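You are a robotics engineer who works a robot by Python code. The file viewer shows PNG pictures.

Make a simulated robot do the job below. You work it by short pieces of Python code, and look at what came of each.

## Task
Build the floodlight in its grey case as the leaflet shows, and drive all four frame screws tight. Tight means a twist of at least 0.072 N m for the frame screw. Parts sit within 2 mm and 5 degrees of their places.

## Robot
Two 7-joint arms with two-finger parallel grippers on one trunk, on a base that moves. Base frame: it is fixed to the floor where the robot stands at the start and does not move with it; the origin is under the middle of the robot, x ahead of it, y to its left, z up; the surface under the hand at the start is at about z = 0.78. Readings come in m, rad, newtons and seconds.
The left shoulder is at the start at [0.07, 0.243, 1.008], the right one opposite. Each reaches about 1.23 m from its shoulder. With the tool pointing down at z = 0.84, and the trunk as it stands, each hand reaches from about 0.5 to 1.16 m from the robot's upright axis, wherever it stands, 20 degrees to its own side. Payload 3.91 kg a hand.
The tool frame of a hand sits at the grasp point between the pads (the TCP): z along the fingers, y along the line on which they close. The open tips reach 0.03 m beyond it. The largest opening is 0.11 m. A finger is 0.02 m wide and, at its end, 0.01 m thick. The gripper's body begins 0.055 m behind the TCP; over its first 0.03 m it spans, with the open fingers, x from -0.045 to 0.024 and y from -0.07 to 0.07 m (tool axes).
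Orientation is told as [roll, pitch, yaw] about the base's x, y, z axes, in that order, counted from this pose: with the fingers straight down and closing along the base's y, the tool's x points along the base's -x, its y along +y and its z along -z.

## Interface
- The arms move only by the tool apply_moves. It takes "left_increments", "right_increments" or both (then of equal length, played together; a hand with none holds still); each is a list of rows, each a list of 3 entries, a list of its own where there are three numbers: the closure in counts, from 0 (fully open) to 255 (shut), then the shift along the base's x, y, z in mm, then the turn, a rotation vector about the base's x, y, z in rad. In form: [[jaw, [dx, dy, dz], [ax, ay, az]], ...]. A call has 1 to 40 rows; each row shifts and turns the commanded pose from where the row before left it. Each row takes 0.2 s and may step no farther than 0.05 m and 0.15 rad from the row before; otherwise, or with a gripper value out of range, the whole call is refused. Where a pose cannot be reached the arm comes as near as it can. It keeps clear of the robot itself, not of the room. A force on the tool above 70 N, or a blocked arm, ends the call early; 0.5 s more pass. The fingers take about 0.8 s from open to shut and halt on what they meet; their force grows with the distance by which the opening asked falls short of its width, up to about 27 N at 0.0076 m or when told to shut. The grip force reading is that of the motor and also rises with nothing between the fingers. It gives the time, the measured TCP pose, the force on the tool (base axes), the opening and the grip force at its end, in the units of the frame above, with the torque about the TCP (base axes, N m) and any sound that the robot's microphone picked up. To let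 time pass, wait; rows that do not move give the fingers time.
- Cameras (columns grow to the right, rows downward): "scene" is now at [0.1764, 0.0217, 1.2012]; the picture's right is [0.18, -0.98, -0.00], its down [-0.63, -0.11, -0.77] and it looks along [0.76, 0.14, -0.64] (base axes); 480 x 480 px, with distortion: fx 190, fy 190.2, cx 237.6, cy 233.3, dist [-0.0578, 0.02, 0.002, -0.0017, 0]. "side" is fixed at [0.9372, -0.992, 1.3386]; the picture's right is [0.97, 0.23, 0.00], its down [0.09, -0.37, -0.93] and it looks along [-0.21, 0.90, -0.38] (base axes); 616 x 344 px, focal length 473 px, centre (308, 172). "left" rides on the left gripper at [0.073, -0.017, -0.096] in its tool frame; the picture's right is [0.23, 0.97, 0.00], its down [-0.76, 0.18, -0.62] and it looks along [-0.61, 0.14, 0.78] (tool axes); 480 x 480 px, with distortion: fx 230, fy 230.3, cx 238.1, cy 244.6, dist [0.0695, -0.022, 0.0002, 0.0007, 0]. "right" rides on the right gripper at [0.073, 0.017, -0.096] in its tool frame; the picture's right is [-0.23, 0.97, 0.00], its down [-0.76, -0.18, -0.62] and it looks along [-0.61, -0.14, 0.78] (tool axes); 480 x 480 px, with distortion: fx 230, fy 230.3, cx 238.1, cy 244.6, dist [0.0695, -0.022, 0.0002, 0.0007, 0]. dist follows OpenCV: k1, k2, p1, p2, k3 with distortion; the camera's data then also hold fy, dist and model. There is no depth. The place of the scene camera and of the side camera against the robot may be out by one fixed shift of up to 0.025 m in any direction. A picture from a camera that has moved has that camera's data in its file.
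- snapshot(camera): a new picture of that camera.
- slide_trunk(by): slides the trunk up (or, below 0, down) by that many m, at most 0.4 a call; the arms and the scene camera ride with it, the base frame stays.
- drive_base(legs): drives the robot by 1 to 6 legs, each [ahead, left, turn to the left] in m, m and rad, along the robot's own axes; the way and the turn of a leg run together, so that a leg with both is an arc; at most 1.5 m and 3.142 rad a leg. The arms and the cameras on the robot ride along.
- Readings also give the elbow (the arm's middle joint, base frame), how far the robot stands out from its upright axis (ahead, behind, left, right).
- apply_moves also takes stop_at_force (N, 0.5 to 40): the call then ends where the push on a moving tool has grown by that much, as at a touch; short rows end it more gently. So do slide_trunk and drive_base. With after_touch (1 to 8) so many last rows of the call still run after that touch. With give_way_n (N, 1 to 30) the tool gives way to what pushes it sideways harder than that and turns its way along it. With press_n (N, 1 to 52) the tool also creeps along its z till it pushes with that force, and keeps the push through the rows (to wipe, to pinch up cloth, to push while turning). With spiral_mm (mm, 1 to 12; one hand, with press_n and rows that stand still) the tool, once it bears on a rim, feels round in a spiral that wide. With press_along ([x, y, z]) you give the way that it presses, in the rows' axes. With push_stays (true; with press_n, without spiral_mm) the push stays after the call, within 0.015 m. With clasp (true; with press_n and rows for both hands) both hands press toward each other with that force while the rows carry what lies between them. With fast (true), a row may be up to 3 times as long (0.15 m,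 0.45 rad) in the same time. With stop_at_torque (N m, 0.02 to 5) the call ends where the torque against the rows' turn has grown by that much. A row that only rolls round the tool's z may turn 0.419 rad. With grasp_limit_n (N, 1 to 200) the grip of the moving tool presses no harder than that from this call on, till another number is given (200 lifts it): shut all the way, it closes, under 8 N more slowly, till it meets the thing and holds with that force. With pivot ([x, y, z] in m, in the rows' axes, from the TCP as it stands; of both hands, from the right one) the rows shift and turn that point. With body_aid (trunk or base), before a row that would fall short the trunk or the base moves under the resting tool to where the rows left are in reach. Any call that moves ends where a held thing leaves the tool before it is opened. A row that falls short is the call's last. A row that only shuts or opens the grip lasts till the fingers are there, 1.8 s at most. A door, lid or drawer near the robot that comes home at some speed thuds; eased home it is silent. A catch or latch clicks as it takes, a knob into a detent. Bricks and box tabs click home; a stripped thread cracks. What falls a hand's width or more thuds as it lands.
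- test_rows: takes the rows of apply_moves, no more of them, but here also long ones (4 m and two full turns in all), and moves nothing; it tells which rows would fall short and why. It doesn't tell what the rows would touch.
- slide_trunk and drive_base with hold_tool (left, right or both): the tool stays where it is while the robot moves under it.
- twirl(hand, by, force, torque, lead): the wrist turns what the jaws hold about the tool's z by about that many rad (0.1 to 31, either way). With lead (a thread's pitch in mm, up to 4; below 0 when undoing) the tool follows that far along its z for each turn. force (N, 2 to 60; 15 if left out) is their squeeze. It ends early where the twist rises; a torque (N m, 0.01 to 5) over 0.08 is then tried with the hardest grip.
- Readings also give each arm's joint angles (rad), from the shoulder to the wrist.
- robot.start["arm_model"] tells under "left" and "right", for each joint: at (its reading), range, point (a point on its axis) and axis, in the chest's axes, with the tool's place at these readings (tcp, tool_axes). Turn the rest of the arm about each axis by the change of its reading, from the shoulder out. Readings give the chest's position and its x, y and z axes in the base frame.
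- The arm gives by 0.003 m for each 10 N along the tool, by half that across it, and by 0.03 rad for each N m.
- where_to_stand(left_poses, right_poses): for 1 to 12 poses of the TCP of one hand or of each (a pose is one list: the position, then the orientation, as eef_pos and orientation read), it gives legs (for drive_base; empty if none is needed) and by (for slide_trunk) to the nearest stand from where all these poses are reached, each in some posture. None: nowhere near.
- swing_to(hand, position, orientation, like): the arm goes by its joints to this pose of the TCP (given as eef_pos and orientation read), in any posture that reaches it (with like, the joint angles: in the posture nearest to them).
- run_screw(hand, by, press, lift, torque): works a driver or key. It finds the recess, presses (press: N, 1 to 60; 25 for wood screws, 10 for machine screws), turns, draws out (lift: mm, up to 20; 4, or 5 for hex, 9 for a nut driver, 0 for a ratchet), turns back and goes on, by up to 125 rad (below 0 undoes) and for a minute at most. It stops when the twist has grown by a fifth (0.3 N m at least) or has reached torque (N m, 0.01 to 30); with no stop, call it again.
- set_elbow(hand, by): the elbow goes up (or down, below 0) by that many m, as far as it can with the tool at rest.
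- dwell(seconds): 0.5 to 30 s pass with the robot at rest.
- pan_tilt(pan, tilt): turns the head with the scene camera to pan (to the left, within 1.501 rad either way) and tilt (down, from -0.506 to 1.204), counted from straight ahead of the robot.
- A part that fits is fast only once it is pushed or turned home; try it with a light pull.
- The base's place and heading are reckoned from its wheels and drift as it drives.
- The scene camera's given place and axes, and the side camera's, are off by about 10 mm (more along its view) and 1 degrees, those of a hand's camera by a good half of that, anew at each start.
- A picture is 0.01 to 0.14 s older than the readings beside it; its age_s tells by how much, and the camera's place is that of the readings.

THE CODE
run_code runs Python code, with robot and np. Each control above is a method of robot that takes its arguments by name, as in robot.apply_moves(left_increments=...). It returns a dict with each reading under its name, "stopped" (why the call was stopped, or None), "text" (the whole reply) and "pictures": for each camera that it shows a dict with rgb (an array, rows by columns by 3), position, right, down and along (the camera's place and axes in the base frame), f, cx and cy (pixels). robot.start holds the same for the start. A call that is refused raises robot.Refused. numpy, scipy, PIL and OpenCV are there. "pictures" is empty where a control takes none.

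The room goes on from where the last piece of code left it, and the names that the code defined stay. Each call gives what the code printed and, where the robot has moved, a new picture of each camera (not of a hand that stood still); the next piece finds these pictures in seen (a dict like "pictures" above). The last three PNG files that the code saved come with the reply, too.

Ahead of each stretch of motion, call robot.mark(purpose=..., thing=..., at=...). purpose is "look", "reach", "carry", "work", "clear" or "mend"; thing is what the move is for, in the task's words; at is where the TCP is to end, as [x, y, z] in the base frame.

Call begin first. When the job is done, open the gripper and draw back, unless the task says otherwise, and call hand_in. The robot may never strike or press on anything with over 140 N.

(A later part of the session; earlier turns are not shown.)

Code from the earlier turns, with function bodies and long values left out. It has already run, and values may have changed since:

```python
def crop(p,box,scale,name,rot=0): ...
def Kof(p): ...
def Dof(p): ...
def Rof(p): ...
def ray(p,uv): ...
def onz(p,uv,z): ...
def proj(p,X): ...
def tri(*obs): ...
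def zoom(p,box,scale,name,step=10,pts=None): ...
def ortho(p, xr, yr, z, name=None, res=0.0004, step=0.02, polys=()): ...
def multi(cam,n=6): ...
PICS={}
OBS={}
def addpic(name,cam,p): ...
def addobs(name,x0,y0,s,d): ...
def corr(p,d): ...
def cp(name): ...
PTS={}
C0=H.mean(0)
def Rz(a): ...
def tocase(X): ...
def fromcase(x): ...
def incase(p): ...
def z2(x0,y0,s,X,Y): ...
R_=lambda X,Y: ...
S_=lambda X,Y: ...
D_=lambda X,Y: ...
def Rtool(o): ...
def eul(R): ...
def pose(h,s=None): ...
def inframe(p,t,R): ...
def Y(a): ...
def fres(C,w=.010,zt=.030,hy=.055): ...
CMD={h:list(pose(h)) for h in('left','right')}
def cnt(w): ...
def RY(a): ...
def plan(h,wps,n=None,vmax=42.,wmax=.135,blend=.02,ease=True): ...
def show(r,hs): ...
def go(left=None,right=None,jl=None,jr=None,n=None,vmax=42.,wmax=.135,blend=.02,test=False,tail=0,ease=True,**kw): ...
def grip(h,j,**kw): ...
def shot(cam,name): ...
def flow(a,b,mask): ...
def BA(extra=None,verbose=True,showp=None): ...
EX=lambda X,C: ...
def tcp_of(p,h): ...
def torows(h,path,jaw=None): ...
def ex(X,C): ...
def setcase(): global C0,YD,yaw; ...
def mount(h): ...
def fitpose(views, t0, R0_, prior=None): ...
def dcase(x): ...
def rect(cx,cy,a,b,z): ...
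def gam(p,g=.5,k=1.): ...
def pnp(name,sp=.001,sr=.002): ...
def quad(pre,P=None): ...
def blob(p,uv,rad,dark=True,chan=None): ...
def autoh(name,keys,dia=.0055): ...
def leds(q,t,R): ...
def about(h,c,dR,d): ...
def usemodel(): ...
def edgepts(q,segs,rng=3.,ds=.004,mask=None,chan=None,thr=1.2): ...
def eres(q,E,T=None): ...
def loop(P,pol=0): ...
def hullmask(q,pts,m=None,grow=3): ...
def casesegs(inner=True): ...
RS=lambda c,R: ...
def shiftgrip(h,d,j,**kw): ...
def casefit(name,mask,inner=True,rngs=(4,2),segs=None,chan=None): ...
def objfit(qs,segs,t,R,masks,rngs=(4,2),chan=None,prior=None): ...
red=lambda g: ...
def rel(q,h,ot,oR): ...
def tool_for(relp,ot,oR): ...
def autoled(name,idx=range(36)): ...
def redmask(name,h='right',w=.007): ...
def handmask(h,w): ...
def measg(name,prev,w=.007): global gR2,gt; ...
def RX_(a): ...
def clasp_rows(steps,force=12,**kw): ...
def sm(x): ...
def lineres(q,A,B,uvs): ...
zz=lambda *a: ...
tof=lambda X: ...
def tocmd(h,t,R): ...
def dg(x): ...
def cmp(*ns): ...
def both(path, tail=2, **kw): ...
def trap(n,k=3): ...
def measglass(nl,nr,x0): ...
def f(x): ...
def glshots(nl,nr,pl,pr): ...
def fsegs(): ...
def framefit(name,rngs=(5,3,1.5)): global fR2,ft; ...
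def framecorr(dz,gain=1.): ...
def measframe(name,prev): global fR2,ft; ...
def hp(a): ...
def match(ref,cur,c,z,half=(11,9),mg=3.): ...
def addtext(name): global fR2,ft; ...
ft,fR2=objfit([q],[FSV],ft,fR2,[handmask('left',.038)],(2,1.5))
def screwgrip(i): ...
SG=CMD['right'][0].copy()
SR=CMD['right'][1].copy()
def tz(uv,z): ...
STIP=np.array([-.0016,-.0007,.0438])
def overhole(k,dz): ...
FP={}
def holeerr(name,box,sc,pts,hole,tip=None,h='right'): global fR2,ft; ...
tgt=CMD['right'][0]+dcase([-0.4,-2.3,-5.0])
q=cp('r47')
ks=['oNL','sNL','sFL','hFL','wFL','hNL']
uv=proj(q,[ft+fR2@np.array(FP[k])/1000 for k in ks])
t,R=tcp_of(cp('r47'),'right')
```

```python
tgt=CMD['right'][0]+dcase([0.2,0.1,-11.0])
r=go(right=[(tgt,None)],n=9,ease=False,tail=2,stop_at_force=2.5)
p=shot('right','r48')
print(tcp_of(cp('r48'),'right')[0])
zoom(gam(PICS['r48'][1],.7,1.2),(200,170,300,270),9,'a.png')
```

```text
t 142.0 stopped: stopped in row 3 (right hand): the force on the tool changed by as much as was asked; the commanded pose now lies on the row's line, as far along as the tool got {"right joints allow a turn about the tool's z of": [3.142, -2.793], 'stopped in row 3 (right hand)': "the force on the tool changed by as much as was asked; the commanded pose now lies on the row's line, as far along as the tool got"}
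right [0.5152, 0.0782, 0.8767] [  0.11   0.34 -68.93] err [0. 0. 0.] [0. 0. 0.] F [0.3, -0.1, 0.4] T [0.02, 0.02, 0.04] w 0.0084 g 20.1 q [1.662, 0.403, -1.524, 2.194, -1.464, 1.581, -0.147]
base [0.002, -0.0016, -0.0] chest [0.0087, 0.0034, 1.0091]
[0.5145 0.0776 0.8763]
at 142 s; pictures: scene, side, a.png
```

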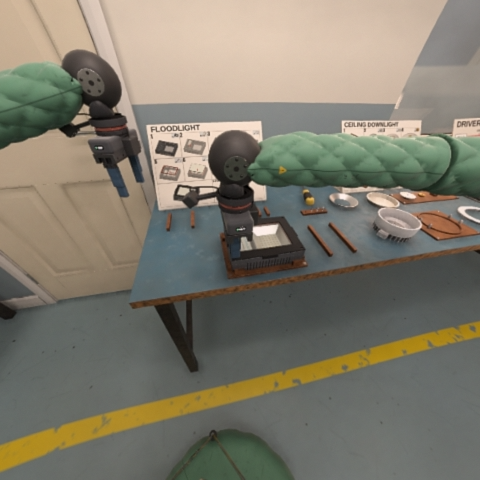

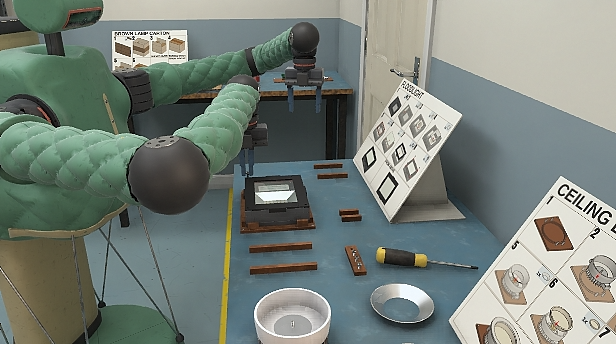

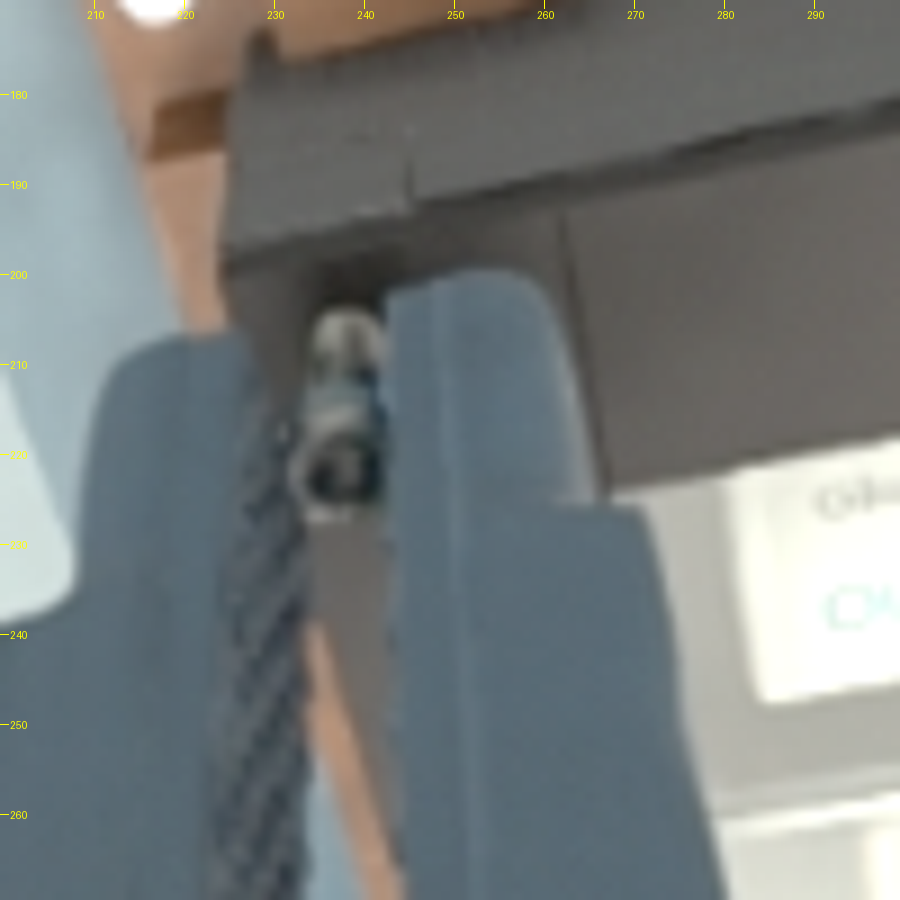

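```python
tgt=CMD['right'][0]+dcase([0.1,-1.1,0.2])
r=go(right=[(tgt,None)],n=1,ease=False)
p=shot('right','r49')
print(tcp_of(cp('r49'),'right')[0])
q=cp('r49'); uv=proj(q,[ft+fR2@np.array(FP[k])/1000 for k in ['oNL','wNL','hNL']]); print(uv)
zoom(gam(PICS['r49'][1],.7,1.2),(200,170,300,270),9,'a.png',pts=uv)
```

```text
t 142.4 stopped: None {"right joints allow a turn about the tool's z of": [3.142, -2.793]}
right [0.5152, 0.0781, 0.8768] [  0.11   0.34 -68.75] err [-0.5  0.9 -0.1] [-0.   -0.    0.17] F [0.1, 0.6, 2.1] T [0.04, -0.01, 0.01] w 0.0084 g 20.3 q [1.662, 0.403, -1.524, 2.194, -1.466, 1.581, -0.147]
base [0.002, -0.0016, -0.0] chest [0.0087, 0.0034, 1.0091]
[0.5145 0.0774 0.8763]
[[224.162  199.5596]
 [268.2571 223.8811]
 [238.7174 207.4098]]
at 142 s; pictures: scene, side, a.png
```

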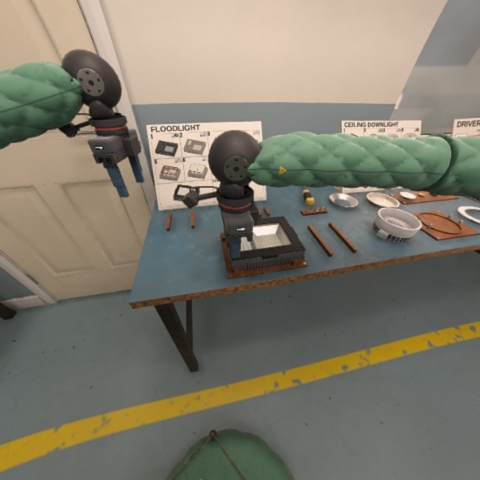

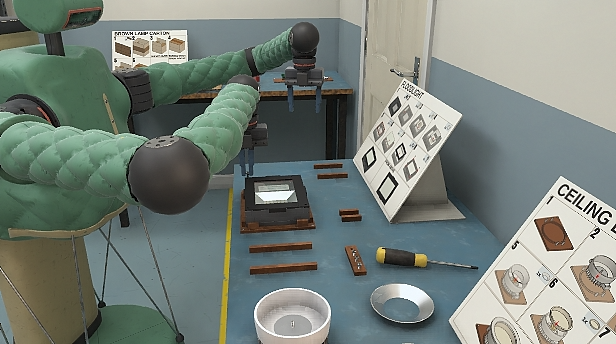

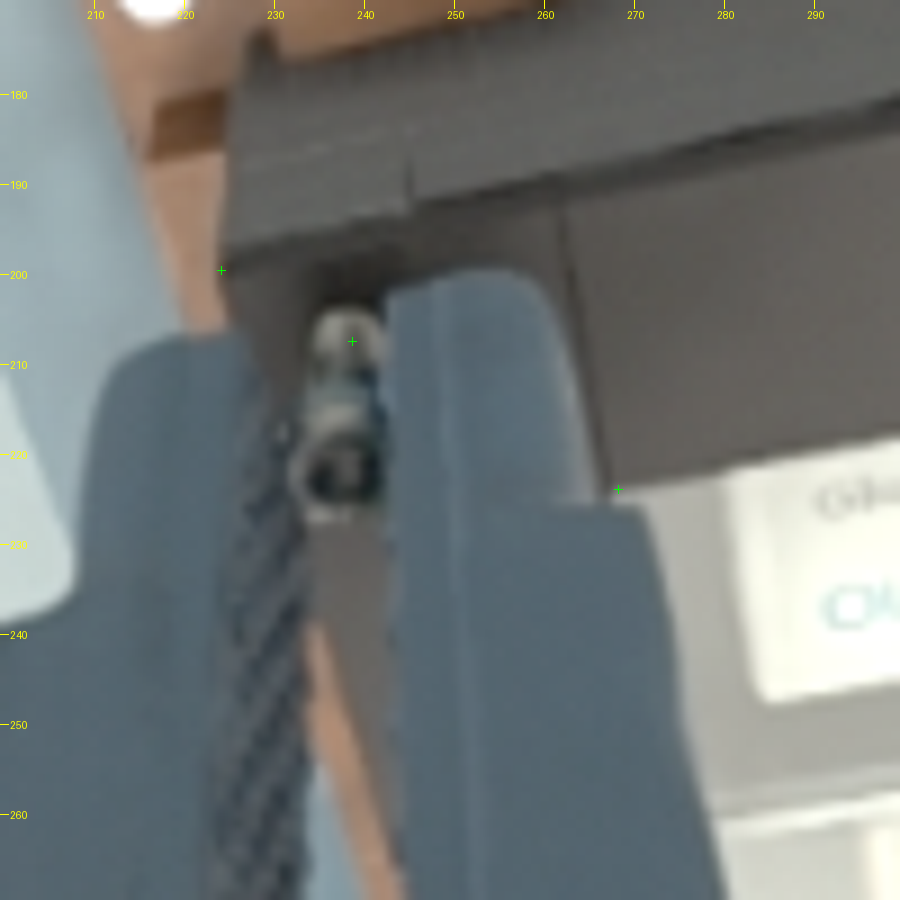

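```python
from PIL import Image
ims=[]
for n in ['r43','r44','r45','r46','r47','r49']:
    if n in PICS:
        ims.append(Image.fromarray(gam(PICS[n][1],.6,1.3)['rgb']).crop((224,192,252,234)).resize((28*10,42*10),Image.BICUBIC))
W=Image.new('RGB',(280*3,840))
for i,im in enumerate(ims): W.paste(im,(280*(i%3),420*(i//3)))
W.save('a.png')
shot('side','d10'); zoom(PICS['d10'][1],(225,140,285,200),14,'b.png')
shot('scene','s9'); zoom(gam(PICS['s9'][1],.7,1.2),(210,230,270,290),14,'c.png')
print(list(PICS)[-14:])
```

```text
['d8', 's7', 'r42', 'r43', 'r44', 'd9', 's8', 'r45', 'r46', 'r47', 'r48', 'r49', 'd10', 's9']
at 142 s; pictures: a.png, b.png, c.png
```

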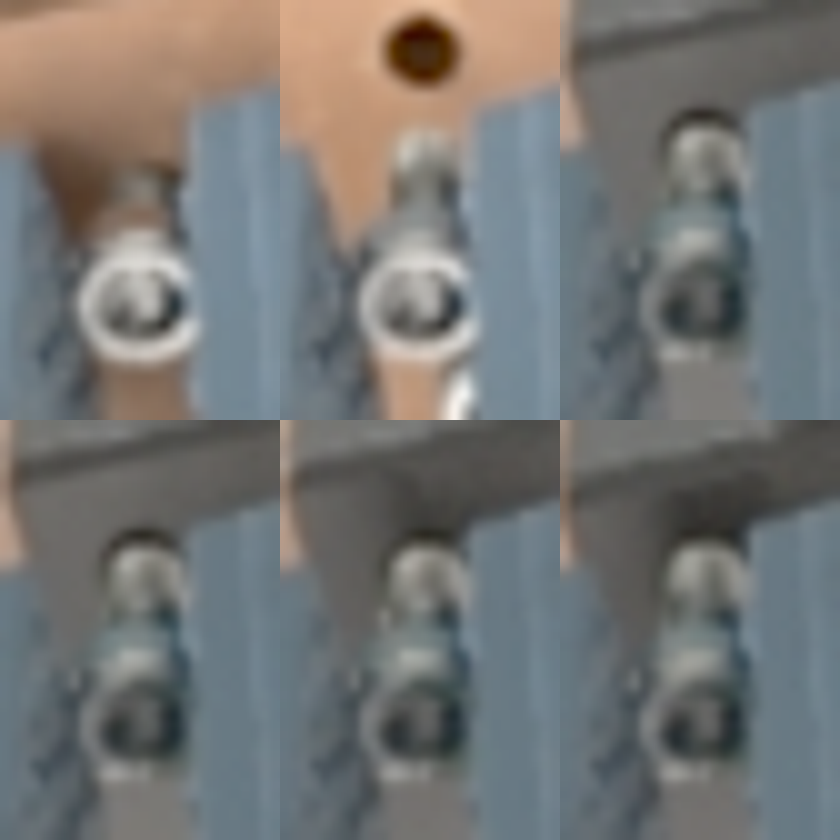

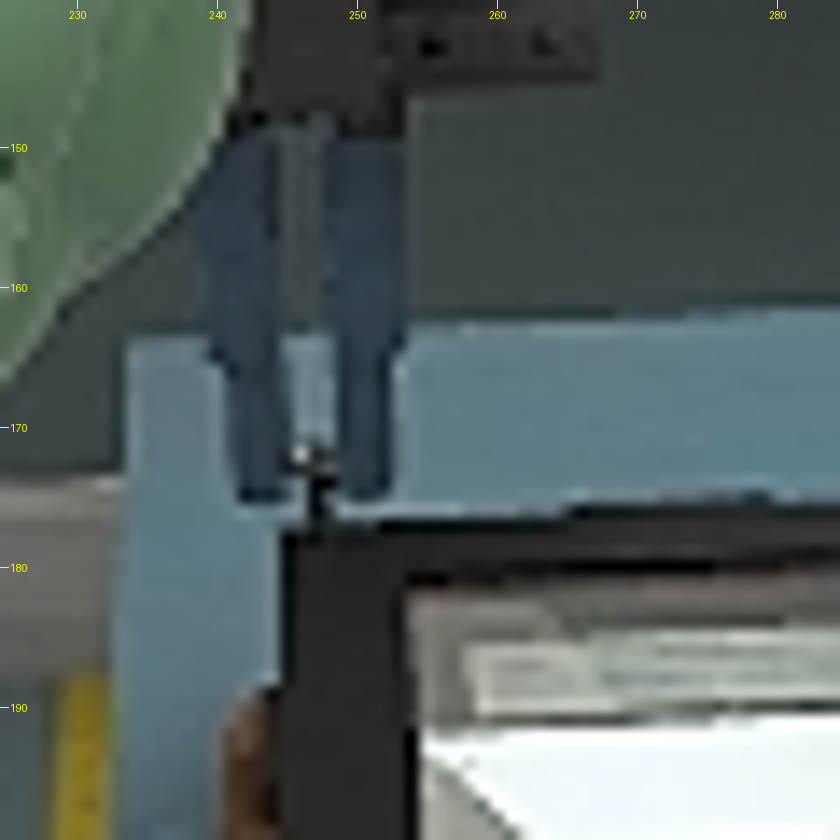

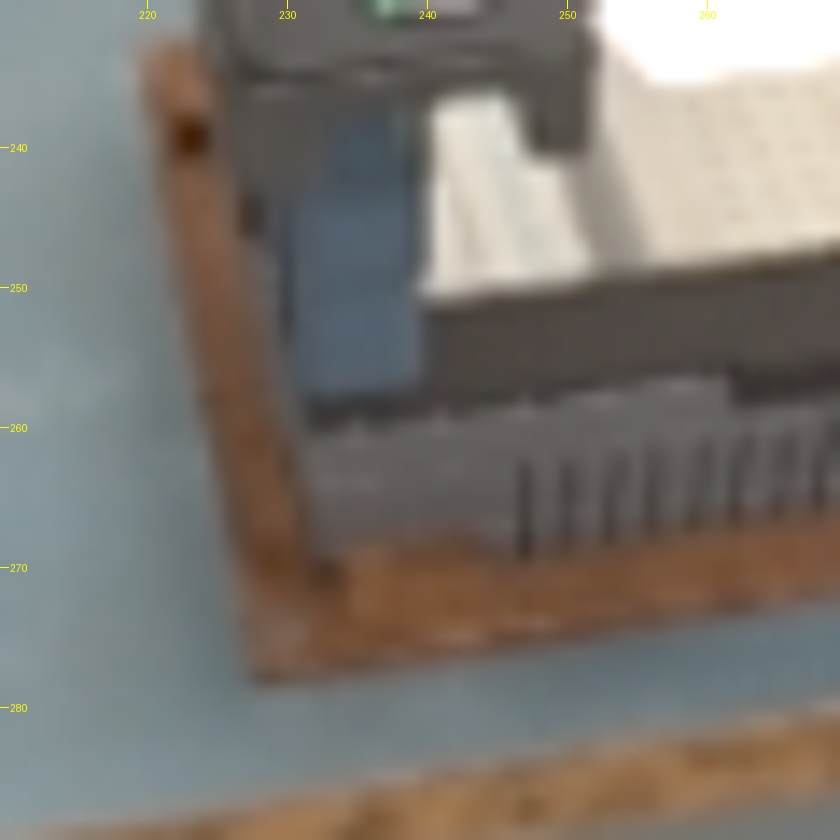

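```python
tgt=CMD['right'][0]+dcase([-0.2,-1.1,0.5])
r=go(right=[(tgt,None)],n=1,ease=False)
p=shot('right','r50')
print(tcp_of(cp('r50'),'right')[0])
def cmpz(names,box=(220,190,272,234),sc=9,f='a.png'):
    ims=[Image.fromarray(gam(PICS[n][1],.6,1.3)['rgb']).crop(box).resize(((box[2]-box[0])*sc,(box[3]-box[1])*sc),Image.BICUBIC) for n in names]
    W=Image.new('RGB',(ims[0].width*len(ims),ims[0].height))
    for i,im in enumerate(ims): W.paste(im,(im.width*i,0))
    W.save(f)
cmpz(['r47','r49','r50'])
import cv2
def flow(a,b,box):
    A=cv2.cvtColor(PICS[a][1]['rgb'],cv2.COLOR_RGB2GRAY).astype(np.float32)[box[1]:box[3],box[0]:box[2]]; B=cv2.cvtColor(PICS[b][1]['rgb'],cv2.COLOR_RGB2GRAY).astype(np.float32)[box[1]:box[3],box[0]:box[2]]
    w=np.eye(2,3,dtype=np.float32); _,w=cv2.findTransformECC(A,B,w,cv2.MOTION_TRANSLATION,(3,100,1e-5),None,3); return w[:,2]
print(flow('r47','r49',(275,190,330,232)),flow('r49','r50',(275,190,330,232)))
```

```text
t 142.9 stopped: None {"right joints allow a turn about the tool's z of": [3.142, -2.793]}
right [0.5145, 0.0759, 0.8784] [  0.06   0.34 -68.93] err [-1.4 -0.2  1. ] [-0.02  0.05  0.  ] F [-0.4, 0.6, -0.3] T [0.02, 0.03, 0.0] w 0.0084 g 20.2 q [1.662, 0.407, -1.524, 2.197, -1.464, 1.583, -0.147]
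base [0.002, -0.0016, -0.0] chest [0.0088, 0.0033, 1.0091]
[0.514  0.0751 0.8774]
[-0.1509  1.7068] [ 0.7846 -1.9349]
at 143 s; pictures: scene, side, a.png
```

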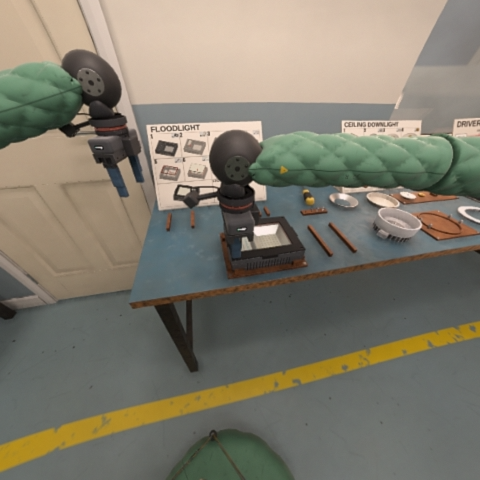

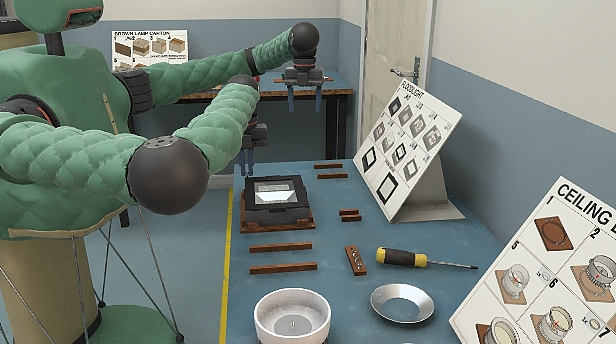

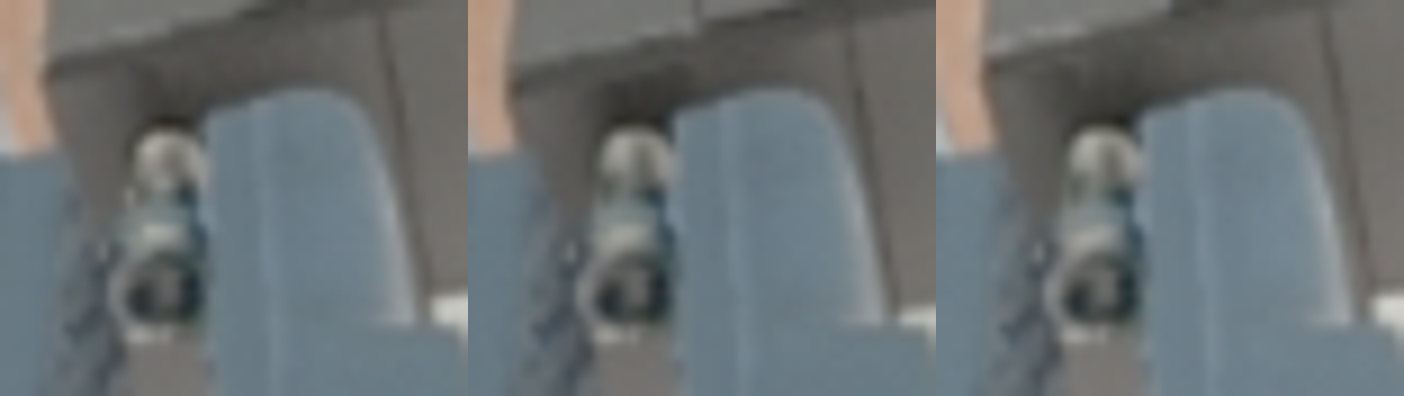

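```python
c=CMD['right'][0]
r=go(right=[(c+dcase([0.5,0.2,-1.2]),None),(c+dcase([0.5,0.2,-10.5]),None)],n=9,ease=False,blend=0,tail=2,stop_at_force=3.5)
p=shot('right','r51')
print(tcp_of(cp('r51'),'right')[0])
cmpz(['r49','r50','r51']); print(flow('r49','r51',(275,190,330,232)))
```

```text
t 145.2 stopped: None {'left_mean force': [0.12, 0.1, -0.16], 'right_mean force': [-1.0, 0.95, 0.16], "right joints allow a turn about the tool's z of": [3.142, -2.793]}
right [0.5143, 0.0767, 0.8669] [  0.     0.52 -68.75] err [-2.   0.2  0. ] [0.12 0.17 0.17] F [-0.9, 2.2, 0.7] T [0.03, 0.05, -0.02] w 0.0084 g 19.8 q [1.649, 0.408, -1.534, 2.197, -1.482, 1.576, -0.15]
base [0.002, -0.0016, -0.0] chest [0.0087, 0.0035, 1.0091]
[0.5156 0.0749 0.8652]
[0.3162 5.7704]
at 145 s; pictures: scene, right, side, a.png
```

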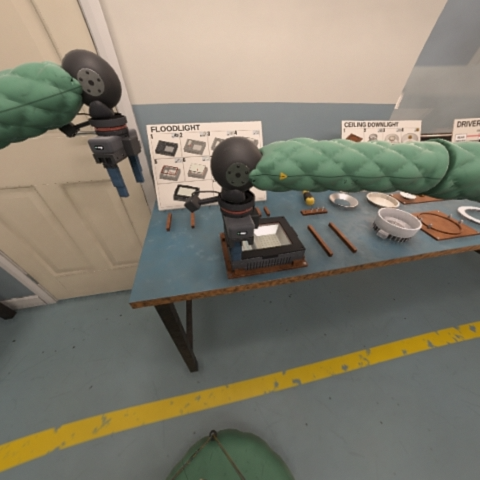

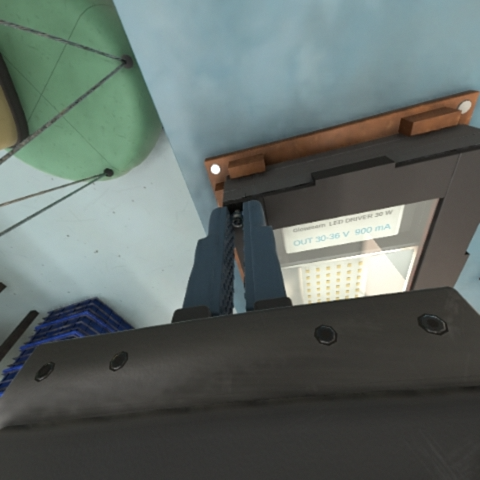

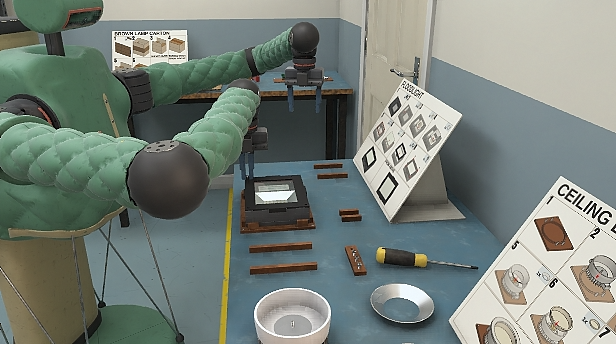

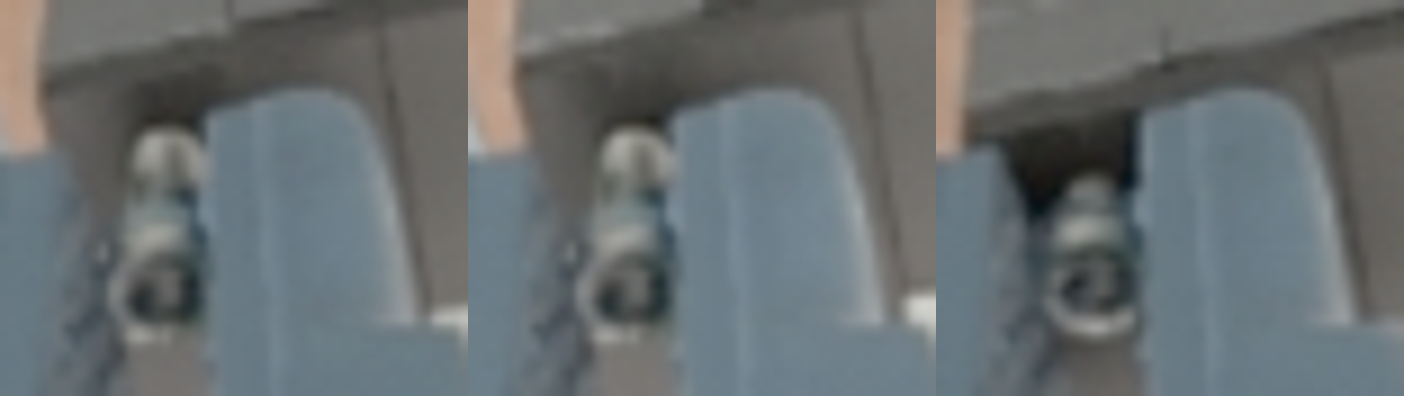

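```python
c=CMD['right'][0]; INS1=c.copy()
robot.mark(purpose='clear',thing='frame screw 1',at=list(map(float,c+[0,0,.015])))
r=grip('right',cnt(20))
shot('right','r52')
r=go(right=[(c+[0,0,.015],None)],n=2)
shot('right','r53')
cmpz(['r51','r52','r53'],box=(214,186,266,234))
```

```text
t 145.8 stopped: None {'left_mean force': [-0.19, -0.31, 0.29], 'right_mean force': [-0.44, 0.73, 0.01], "right joints allow a turn about the tool's z of": [3.142, -2.793]}
right [0.5169, 0.0747, 0.8668] [  0.46   0.23 -68.87] err [ 0.6 -1.8 -0.1] [ 0.02 -0.36  0.06] F [-0.9, 0.9, -0.9] T [0.04, 0.0, -0.01] w 0.0202 g 0.0 q [1.649, 0.41, -1.534, 2.201, -1.489, 1.574, -0.147]
base [0.002, -0.0016, -0.0] chest [0.0088, 0.0033, 1.0091]
t 146.7 stopped: None {"right joints allow a turn about the tool's z of": [3.142, -2.793]}
right [0.5156, 0.0764, 0.8821] [  0.63   0.34 -68.75] err [-0.7 -0.1  0.2] [ 0.19 -0.48  0.17] F [-0.4, -0.9, 0.1] T [-0.01, 0.02, -0.02] w 0.0202 g 0.1 q [1.667, 0.408, -1.515, 2.196, -1.463, 1.588, -0.148]
base [0.002, -0.0016, -0.0] chest [0.0088, 0.0034, 1.0091]
at 147 s; pictures: scene, right, side, a.png
```

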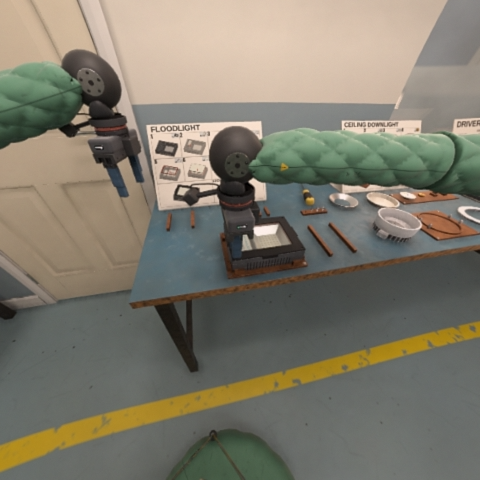

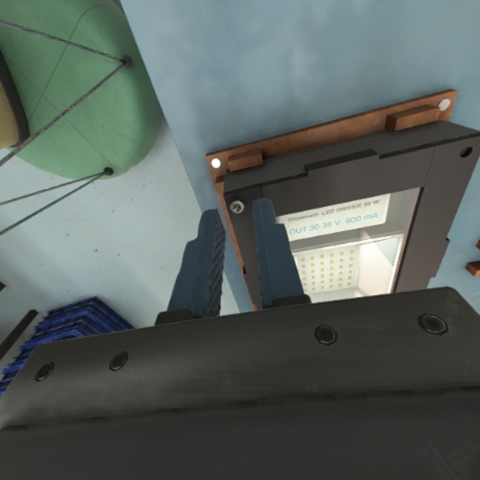

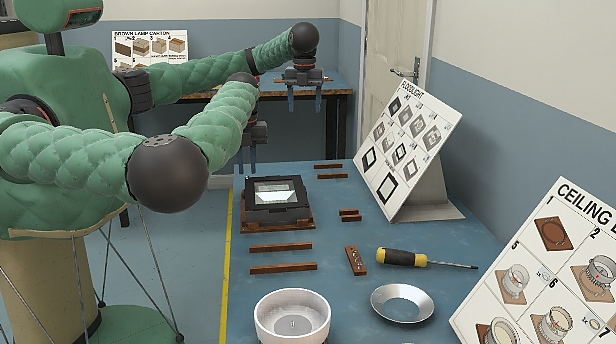

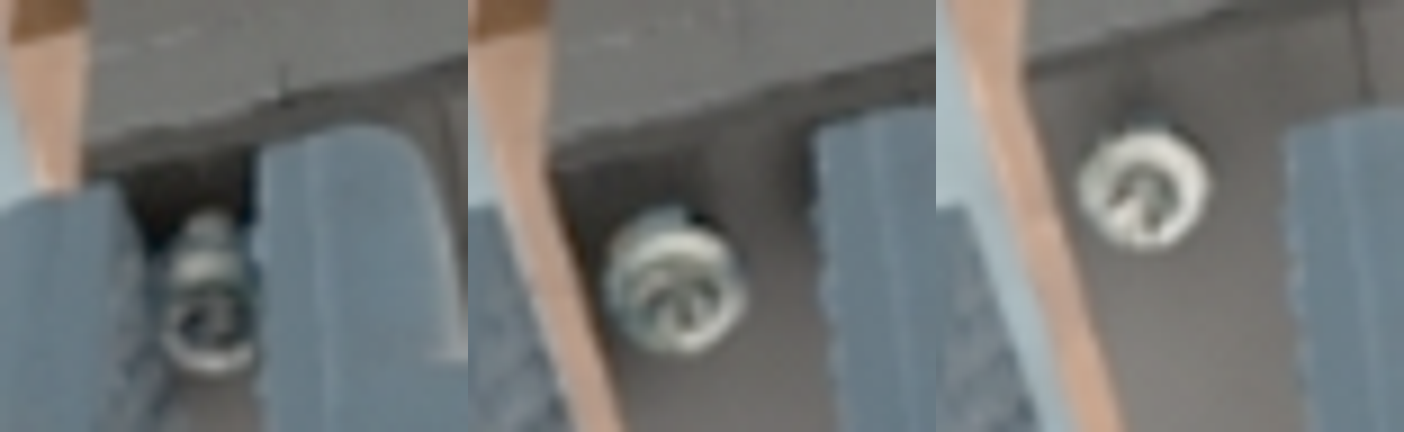

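```python
q=cp('r53'); 
for z in (.008,.010,.012): print(tocase(onz(q,z2(214,186,9,1143-936,197),C0[2]+z)))
m=mount('right'); print(tz((238.3,207.3),.0441))
g2=SG+PTS['s2']-PTS['s1']; c=CMD['right'][0]
robot.mark(purpose='reach',thing='frame screw 2',at=list(map(float,g2)))
r=go(right=[(c+[.01,-.005,.015],None),(np.r_[g2[:2]+[-.02,.015],.885],SR),(g2+[0,0,.014],SR)],blend=.03)
shot('right','r54')
q=cp('r54'); uv=proj(q,[PTS[k] for k in('s2','s3','s4')]); print(uv)
zoom(PICS['r54'][1],(190,150,290,290),7,'a.png',pts=uv)
```

```text
[-66.3285  82.2281   8.    ]
[-66.0677  83.3095  10.    ]
[-65.8069  84.391   12.    ]
[-0.0008 -0.0003  0.0441]
t 149.7 stopped: None {"right joints allow a turn about the tool's z of": [3.84, -1.92]}
right [0.8335, -0.1553, 0.8351] [ -0.29  -0.46 -68.87] err [-1.6  0.9 -0. ] [-0.2  -0.11  0.12] F [0.1, 0.0, -0.4] T [-0.04, -0.02, -0.01] w 0.0202 g 0.0 q [1.604, 0.67, -1.576, 1.653, -1.555, 1.587, -0.958]
base [0.002, -0.0016, -0.0] chest [0.0098, 0.0018, 1.0094]
[[243.9419 208.1161]
 [251.1247 237.0673]
 [256.8119 261.6187]]
at 150 s; pictures: scene, right, side, a.png
```

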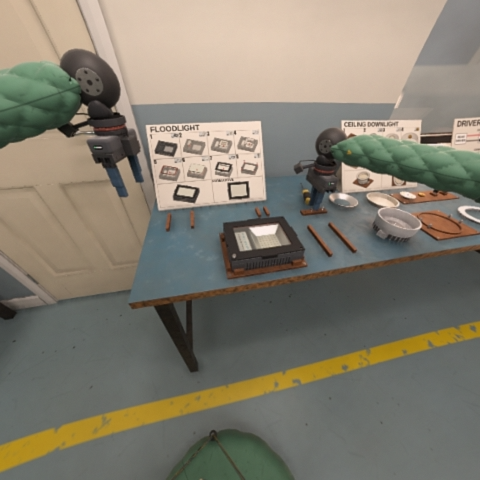

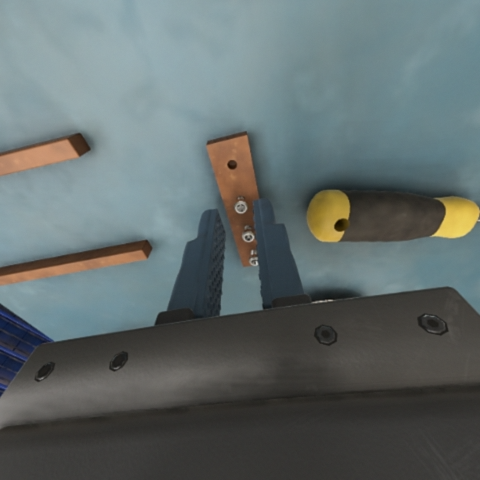

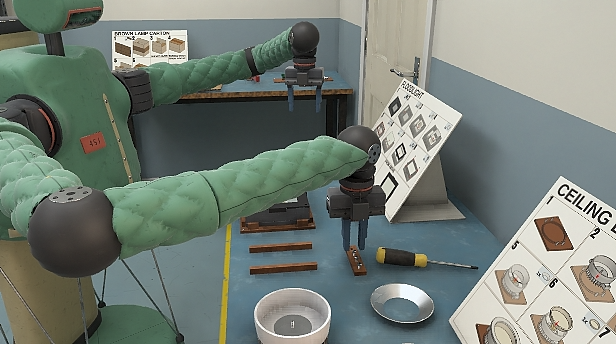

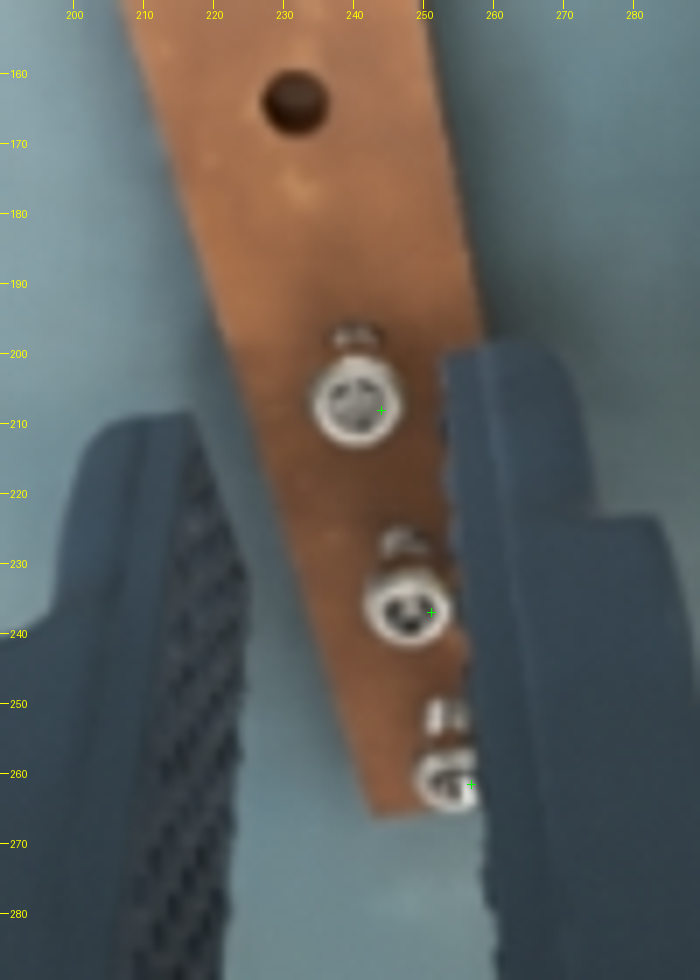

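```python
print({k:v for k,v in OBS.items() if k[0] in('r42','r43')}, {k:PTS[k] for k in PTS if k[0] in 's'})
for k,uv in dict(s2=(240.3,207.2),s3=(247.6,236.6),s4=(254.5,261.0)).items(): OBS[('r54',k)]=uv
print(tcp_of(cp('r54'),'right')[0]); q=pnp('r54'); t,R=tcp_of(q,'right'); print(t,(PTS['s2']-t)@R*1000, screwgrip(2)-t)
for n in('r42','r43'): 
    t_,R_=tcp_of(cp(n),'right'); print(n,t_,(PTS['s1']-t_)@R_*1000)
```

```text
{('r42', 's1'): array([240.375, 219.875]), ('r42', 's2'): array([248.375, 249.875]), ('r42', 's3'): array([254.875, 274.5  ])} {'s1': array([ 0.8278, -0.1316,  0.7944]), 's2': array([ 0.8363, -0.1545,  0.7943]), 's3': array([ 0.8449, -0.1769,  0.7943]), 's4': array([ 0.8534, -0.1999,  0.7942])}
[ 0.833  -0.1555  0.8343]
r54 pnp [ 2.2  0.4  0.5 -0.2  0.3  0.8] {'s2': 0.2, 's3': 0.4, 's4': 0.6}
[ 0.8353 -0.1558  0.8342] [ 1.2092  1.5391 39.9152] [ 0.0006  0.0024 -0.012 ]
r42 [ 0.8265 -0.132   0.8215] [-0.0203  1.2577 27.0676]
r43 [ 0.8268 -0.1328  0.8226] [ 0.7439  1.4427 28.1625]
at 150 s; pictures: none, as the robot has not moved
```

```python
tgt=CMD['right'][0]+R@np.array([1.9,1.6,12.5])/1000
r=go(right=[(tgt,None)],n=3,stop_at_force=5)
shot('right','r55')
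r=grip('right',255,grasp_limit_n=15)
shot('right','r56'); G2=CMD['right'][0].copy()
cmpz(['r43','r55','r56'],box=(214,196,266,244))
```

```text
t 150.7 stopped: None {"right joints allow a turn about the tool's z of": [3.84, -1.92]}
right [0.8361, -0.1532, 0.8225] [ -0.29  -0.46 -68.87] err [ 0.2  0.7 -0.1] [-0.2  -0.11  0.12] F [1.2, -0.6, 0.4] T [-0.01, 0.01, -0.01] w 0.0202 g 0.0 q [1.59, 0.667, -1.58, 1.649, -1.567, 1.573, -0.96]
base [0.002, -0.0016, -0.0] chest [0.01, 0.0018, 1.0093]
t 151.7 stopped: None {'left_mean force': [-0.21, 0.08, -0.16], 'right_mean force': [0.06, 0.03, 0.13], "right joints allow a turn about the tool's z of": [3.84, -1.92]}
right [0.8365, -0.1539, 0.8226] [ -0.23  -0.34 -68.75] err [ 0.6  0.  -0. ] [-0.08 -0.12  0.23] F [-0.7, 0.2, -0.3] T [0.03, 0.01, 0.02] w 0.0082 g 20.7 q [1.59, 0.667, -1.58, 1.646, -1.564, 1.576, -0.96]
base [0.002, -0.0016, -0.0] chest [0.01, 0.0017, 1.0093]
at 152 s; pictures: scene, right, side, a.png
```

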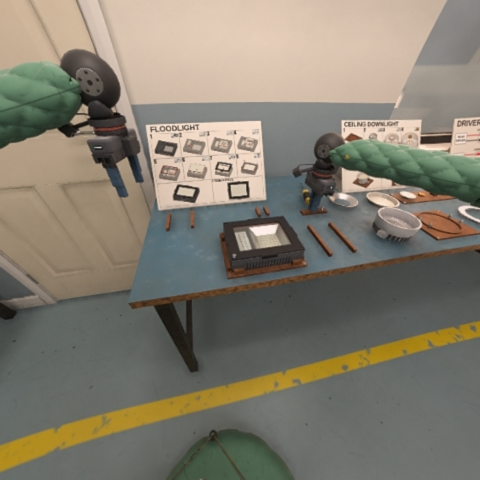

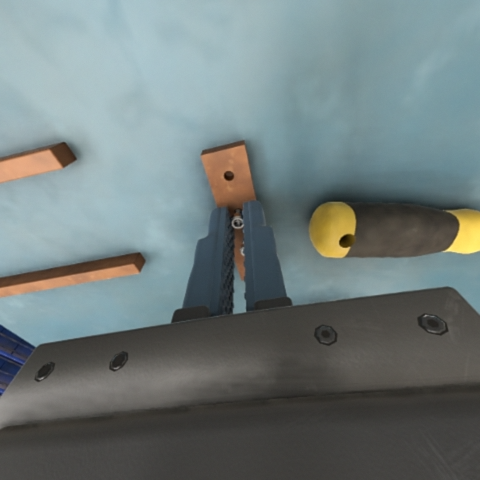

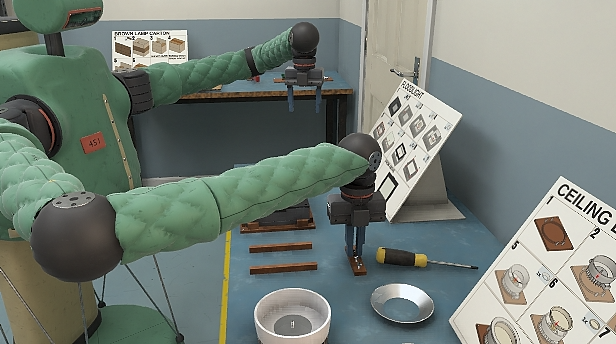

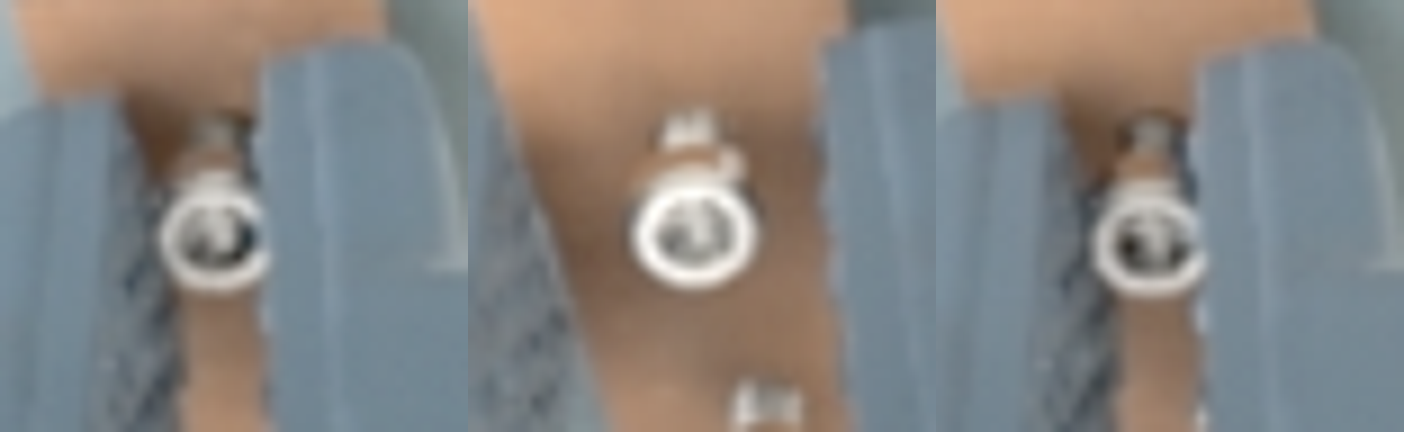

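```python
STIP=np.array([-.0010,-.0003,.0441])
def carry(k,dz=.006,off=(0,0,0)):
    c=CMD['right'][0]; o=overhole(k,dz)+np.array(off)/1000
    r=go(right=[(c+[0,0,.016],None)],n=3,ease=False)
    return o
c=CMD['right'][0]; o=overhole(1,.006)+[0,0,-.0005]
robot.mark(purpose='carry',thing='frame screw 2',at=list(map(float,overhole(1,-.010))))
r=go(right=[(c+[0,0,.03],SR),(np.r_[c[:2]+[-.01,.012],.89],SR),(o+[.012,-.016,.02],RY(YD-90)),(o,RY(YD-90))],blend=.012,vmax=36)
shot('right','r57')
q=cp('r57'); ks=[k for k in FP]; uv=proj(q,[ft+fR2@np.array(FP[k])/1000 for k in ks])
zoom(gam(PICS['r57'][1],.7,1.2),(0,170,280,310),5,'a.png',pts=uv)
zoom(gam(PICS['r57'][1],.6,1.3),(210,180,270,240),14,'b.png')
```

```text
t 155.0 stopped: None {"right joints allow a turn about the tool's z of": [3.316, -2.618]}
right [0.6351, 0.1273, 0.8823] [  0.11  -0.06 -68.87] err [-4.1  1.5  0.5] [-0.01 -0.13  0.09] F [0.6, -0.5, -0.2] T [0.02, -0.01, 0.01] w 0.0082 g 19.8 q [1.649, 0.316, -1.524, 1.894, -1.491, 1.613, -0.36]
base [0.002, -0.0016, -0.0] chest [0.0094, 0.0036, 1.0101]
at 155 s; pictures: scene, right, side, a.png, b.png
```

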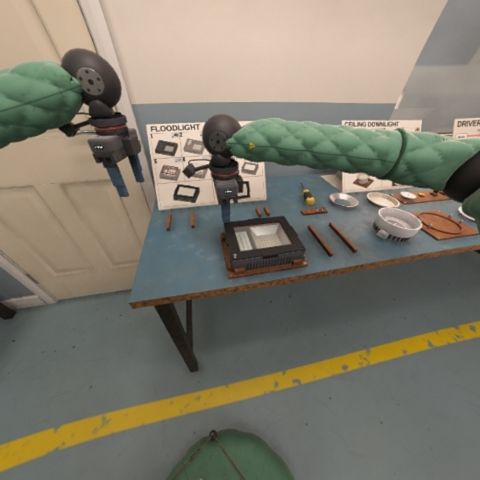

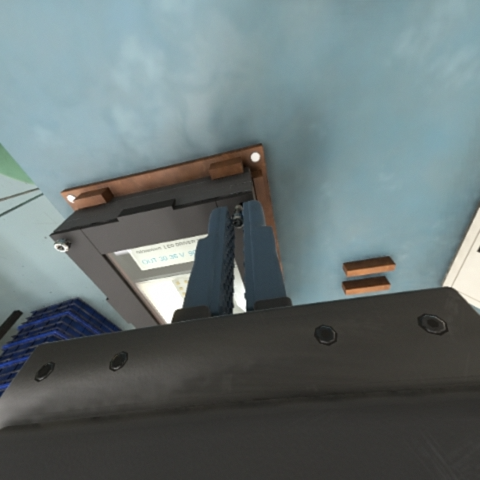

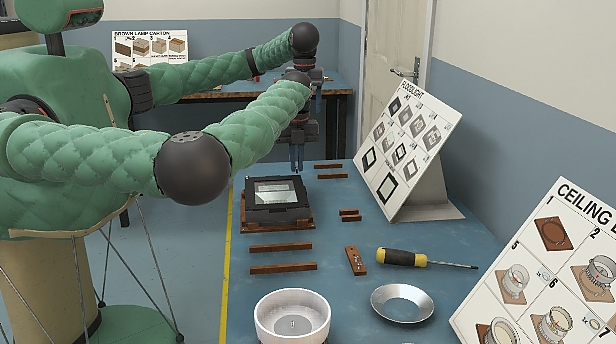

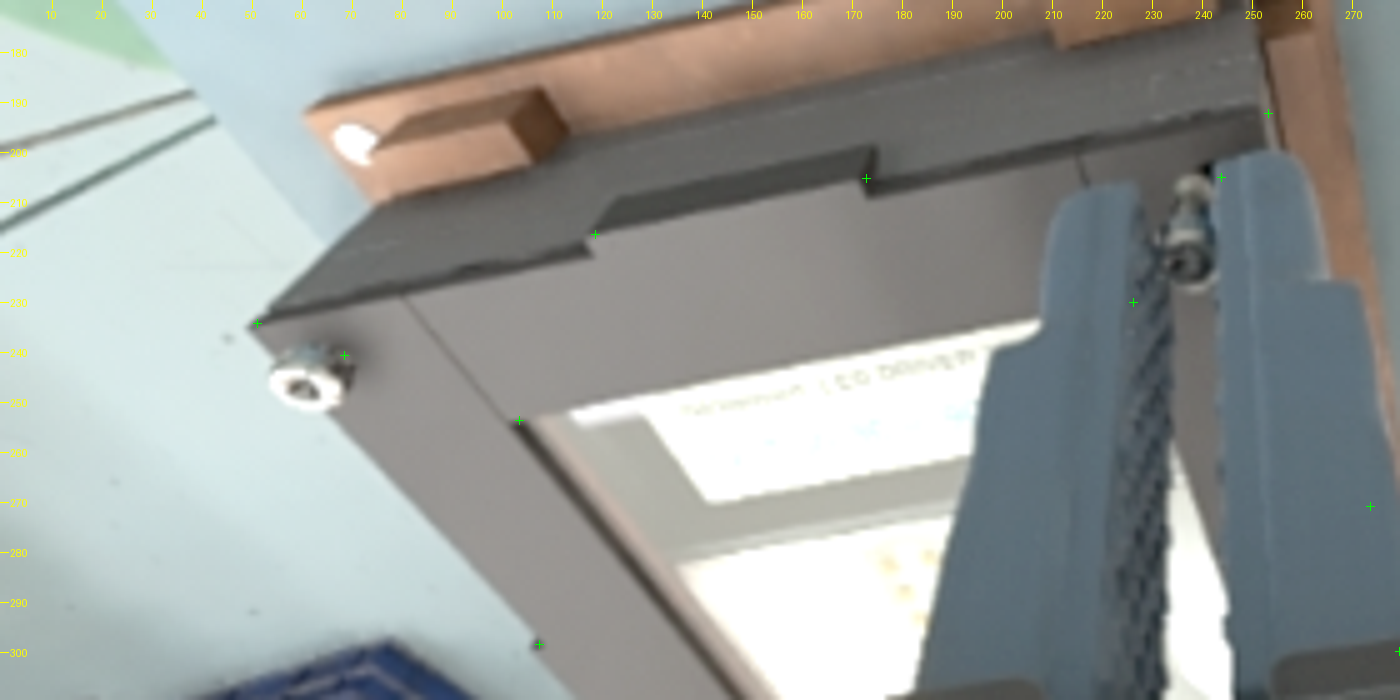

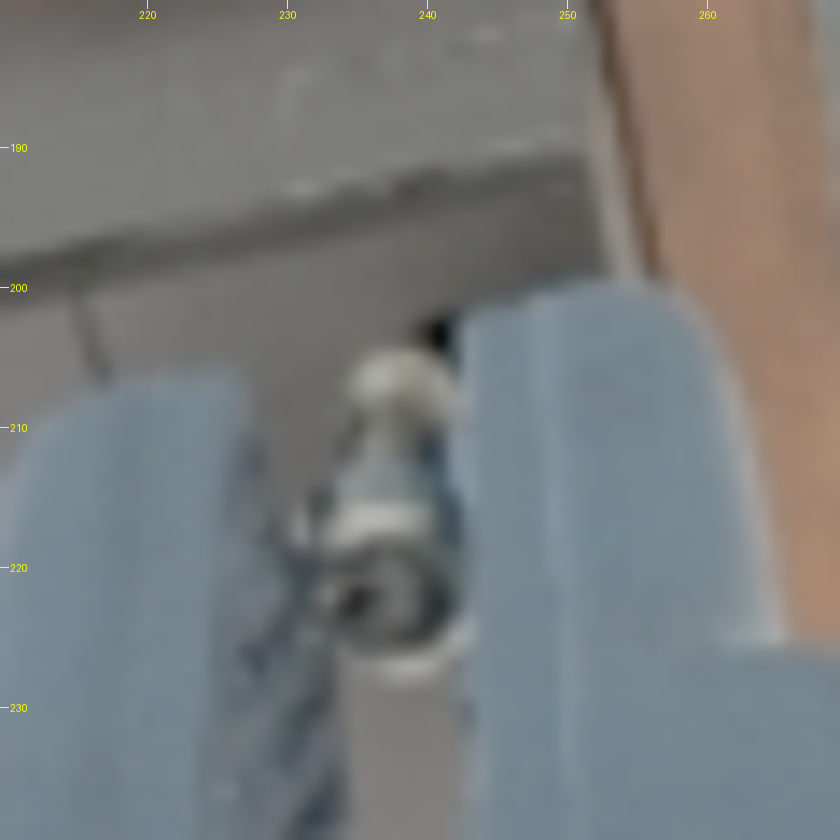

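```python
e=holeerr('r57',(0,170),5,{'oNL':(247,328),'sNL':(586,238),'sFL':(863,179),'oFL':(1260,115),'wNL':(513,422),'lNL':(531,647)},'hFL')
q=cp('r57'); print(proj(q,[ft+fR2@np.array(FP['hFL'])/1000]))
for z in (.005,.006,.007,.008): print(z,(onz(q,z2(0,170,5,305,386),ft[2]+z)-ft)@fR2*1000)
print(tz((238.2,207.4),.0441))
```

```text
fit rms px 0.2536889499172432
frame [-0.7037  0.0211  4.7656] [ 0.068   0.1184 -0.052 ] tip-hole [-2.5562  1.5731  4.9542]
[[242.5476 205.188 ]]
0.005 [-69.5725  86.4584   4.7536]
0.006 [-68.4527  87.0316   5.7553]
0.007 [-67.3329  87.6048   6.7569]
0.008 [-66.2131  88.178    7.7586]
[-0.0008 -0.0004  0.0441]
at 155 s; pictures: none, as the robot has not moved
```

```python
def track(a,b,uvs,hw=9):
    A=cv2.cvtColor(gam(PICS[a][1],.7,1.2)['rgb'],cv2.COLOR_RGB2GRAY).astype(np.float32); B=cv2.cvtColor(gam(PICS[b][1],.7,1.2)['rgb'],cv2.COLOR_RGB2GRAY).astype(np.float32); out={}
    for k,uv in uvs.items():
        P=ft+fR2@np.array(FP[k])/1000; g=np.array(uv)+proj(cp(b),[P])[0]-proj(cp(a),[P])[0]
        T=cv2.getRectSubPix(A,(2*hw+1,)*2,tuple(map(float,uv))); w=np.array([[1,0,g[0]-hw],[0,1,g[1]-hw]],np.float32)
        try:
            cc,w=cv2.findTransformECC(T,B,w,cv2.MOTION_TRANSLATION,(3,100,1e-5),None,1)
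            if cc>.9: out[k]=w[:,2]+hw
        except Exception as ex: pass
    return out
def unz(uvs): return {k:(u[0]+.5,u[1]+.5) for k,u in uvs.items()}
print(z2(0,0,1,10.5,10.5))
U57={k:z2(0,170,5,*u) for k,u in {'oNL':(247,328),'sNL':(586,238),'sFL':(863,179),'oFL':(1260,115),'wNL':(513,422),'lNL':(531,647)}.items()}
r=go(right=[(CMD['right'][0]+dcase([2.5,-1.8,-3.5]),None)],n=2,stop_at_force=3)
shot('right','r58'); U=track('r57','r58',U57,7); print(U)
e=holeerr('r58',(0,0),1,unz(U),'hFL'); print(proj(cp('r58'),[ft+fR2@np.array(FP['hFL'])/1000]))
cmpz(['r57','r58'],box=(210,180,270,240),sc=11)
```

```text
(10.0, 10.0)
t 155.8 stopped: None {"right joints allow a turn about the tool's z of": [3.316, -2.618]}
right [0.6404, 0.1266, 0.8773] [  0.11  -0.06 -68.87] err [-1.7  1.5 -1. ] [-0.01 -0.13  0.09] F [0.7, 0.2, 0.5] T [0.02, -0.01, 0.01] w 0.0082 g 19.7 q [1.646, 0.318, -1.527, 1.887, -1.496, 1.609, -0.368]
base [0.002, -0.0016, -0.0] chest [0.0094, 0.0037, 1.0101]
{'sNL': array([109.3005, 218.7308], dtype=float32), 'sFL': array([165.6833, 206.6898], dtype=float32), 'lNL': array([ 99.9228, 300.982 ], dtype=float32)}
fit rms px 0.2774903378973999
frame [ 1.7486 -1.1415  4.0556] [ 0.1738 -0.0644 -0.1018] tip-hole [ 0.1302 -0.0384  0.9887]
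[[238.2125 206.8589]]
at 156 s; pictures: scene, right, side, a.png
```

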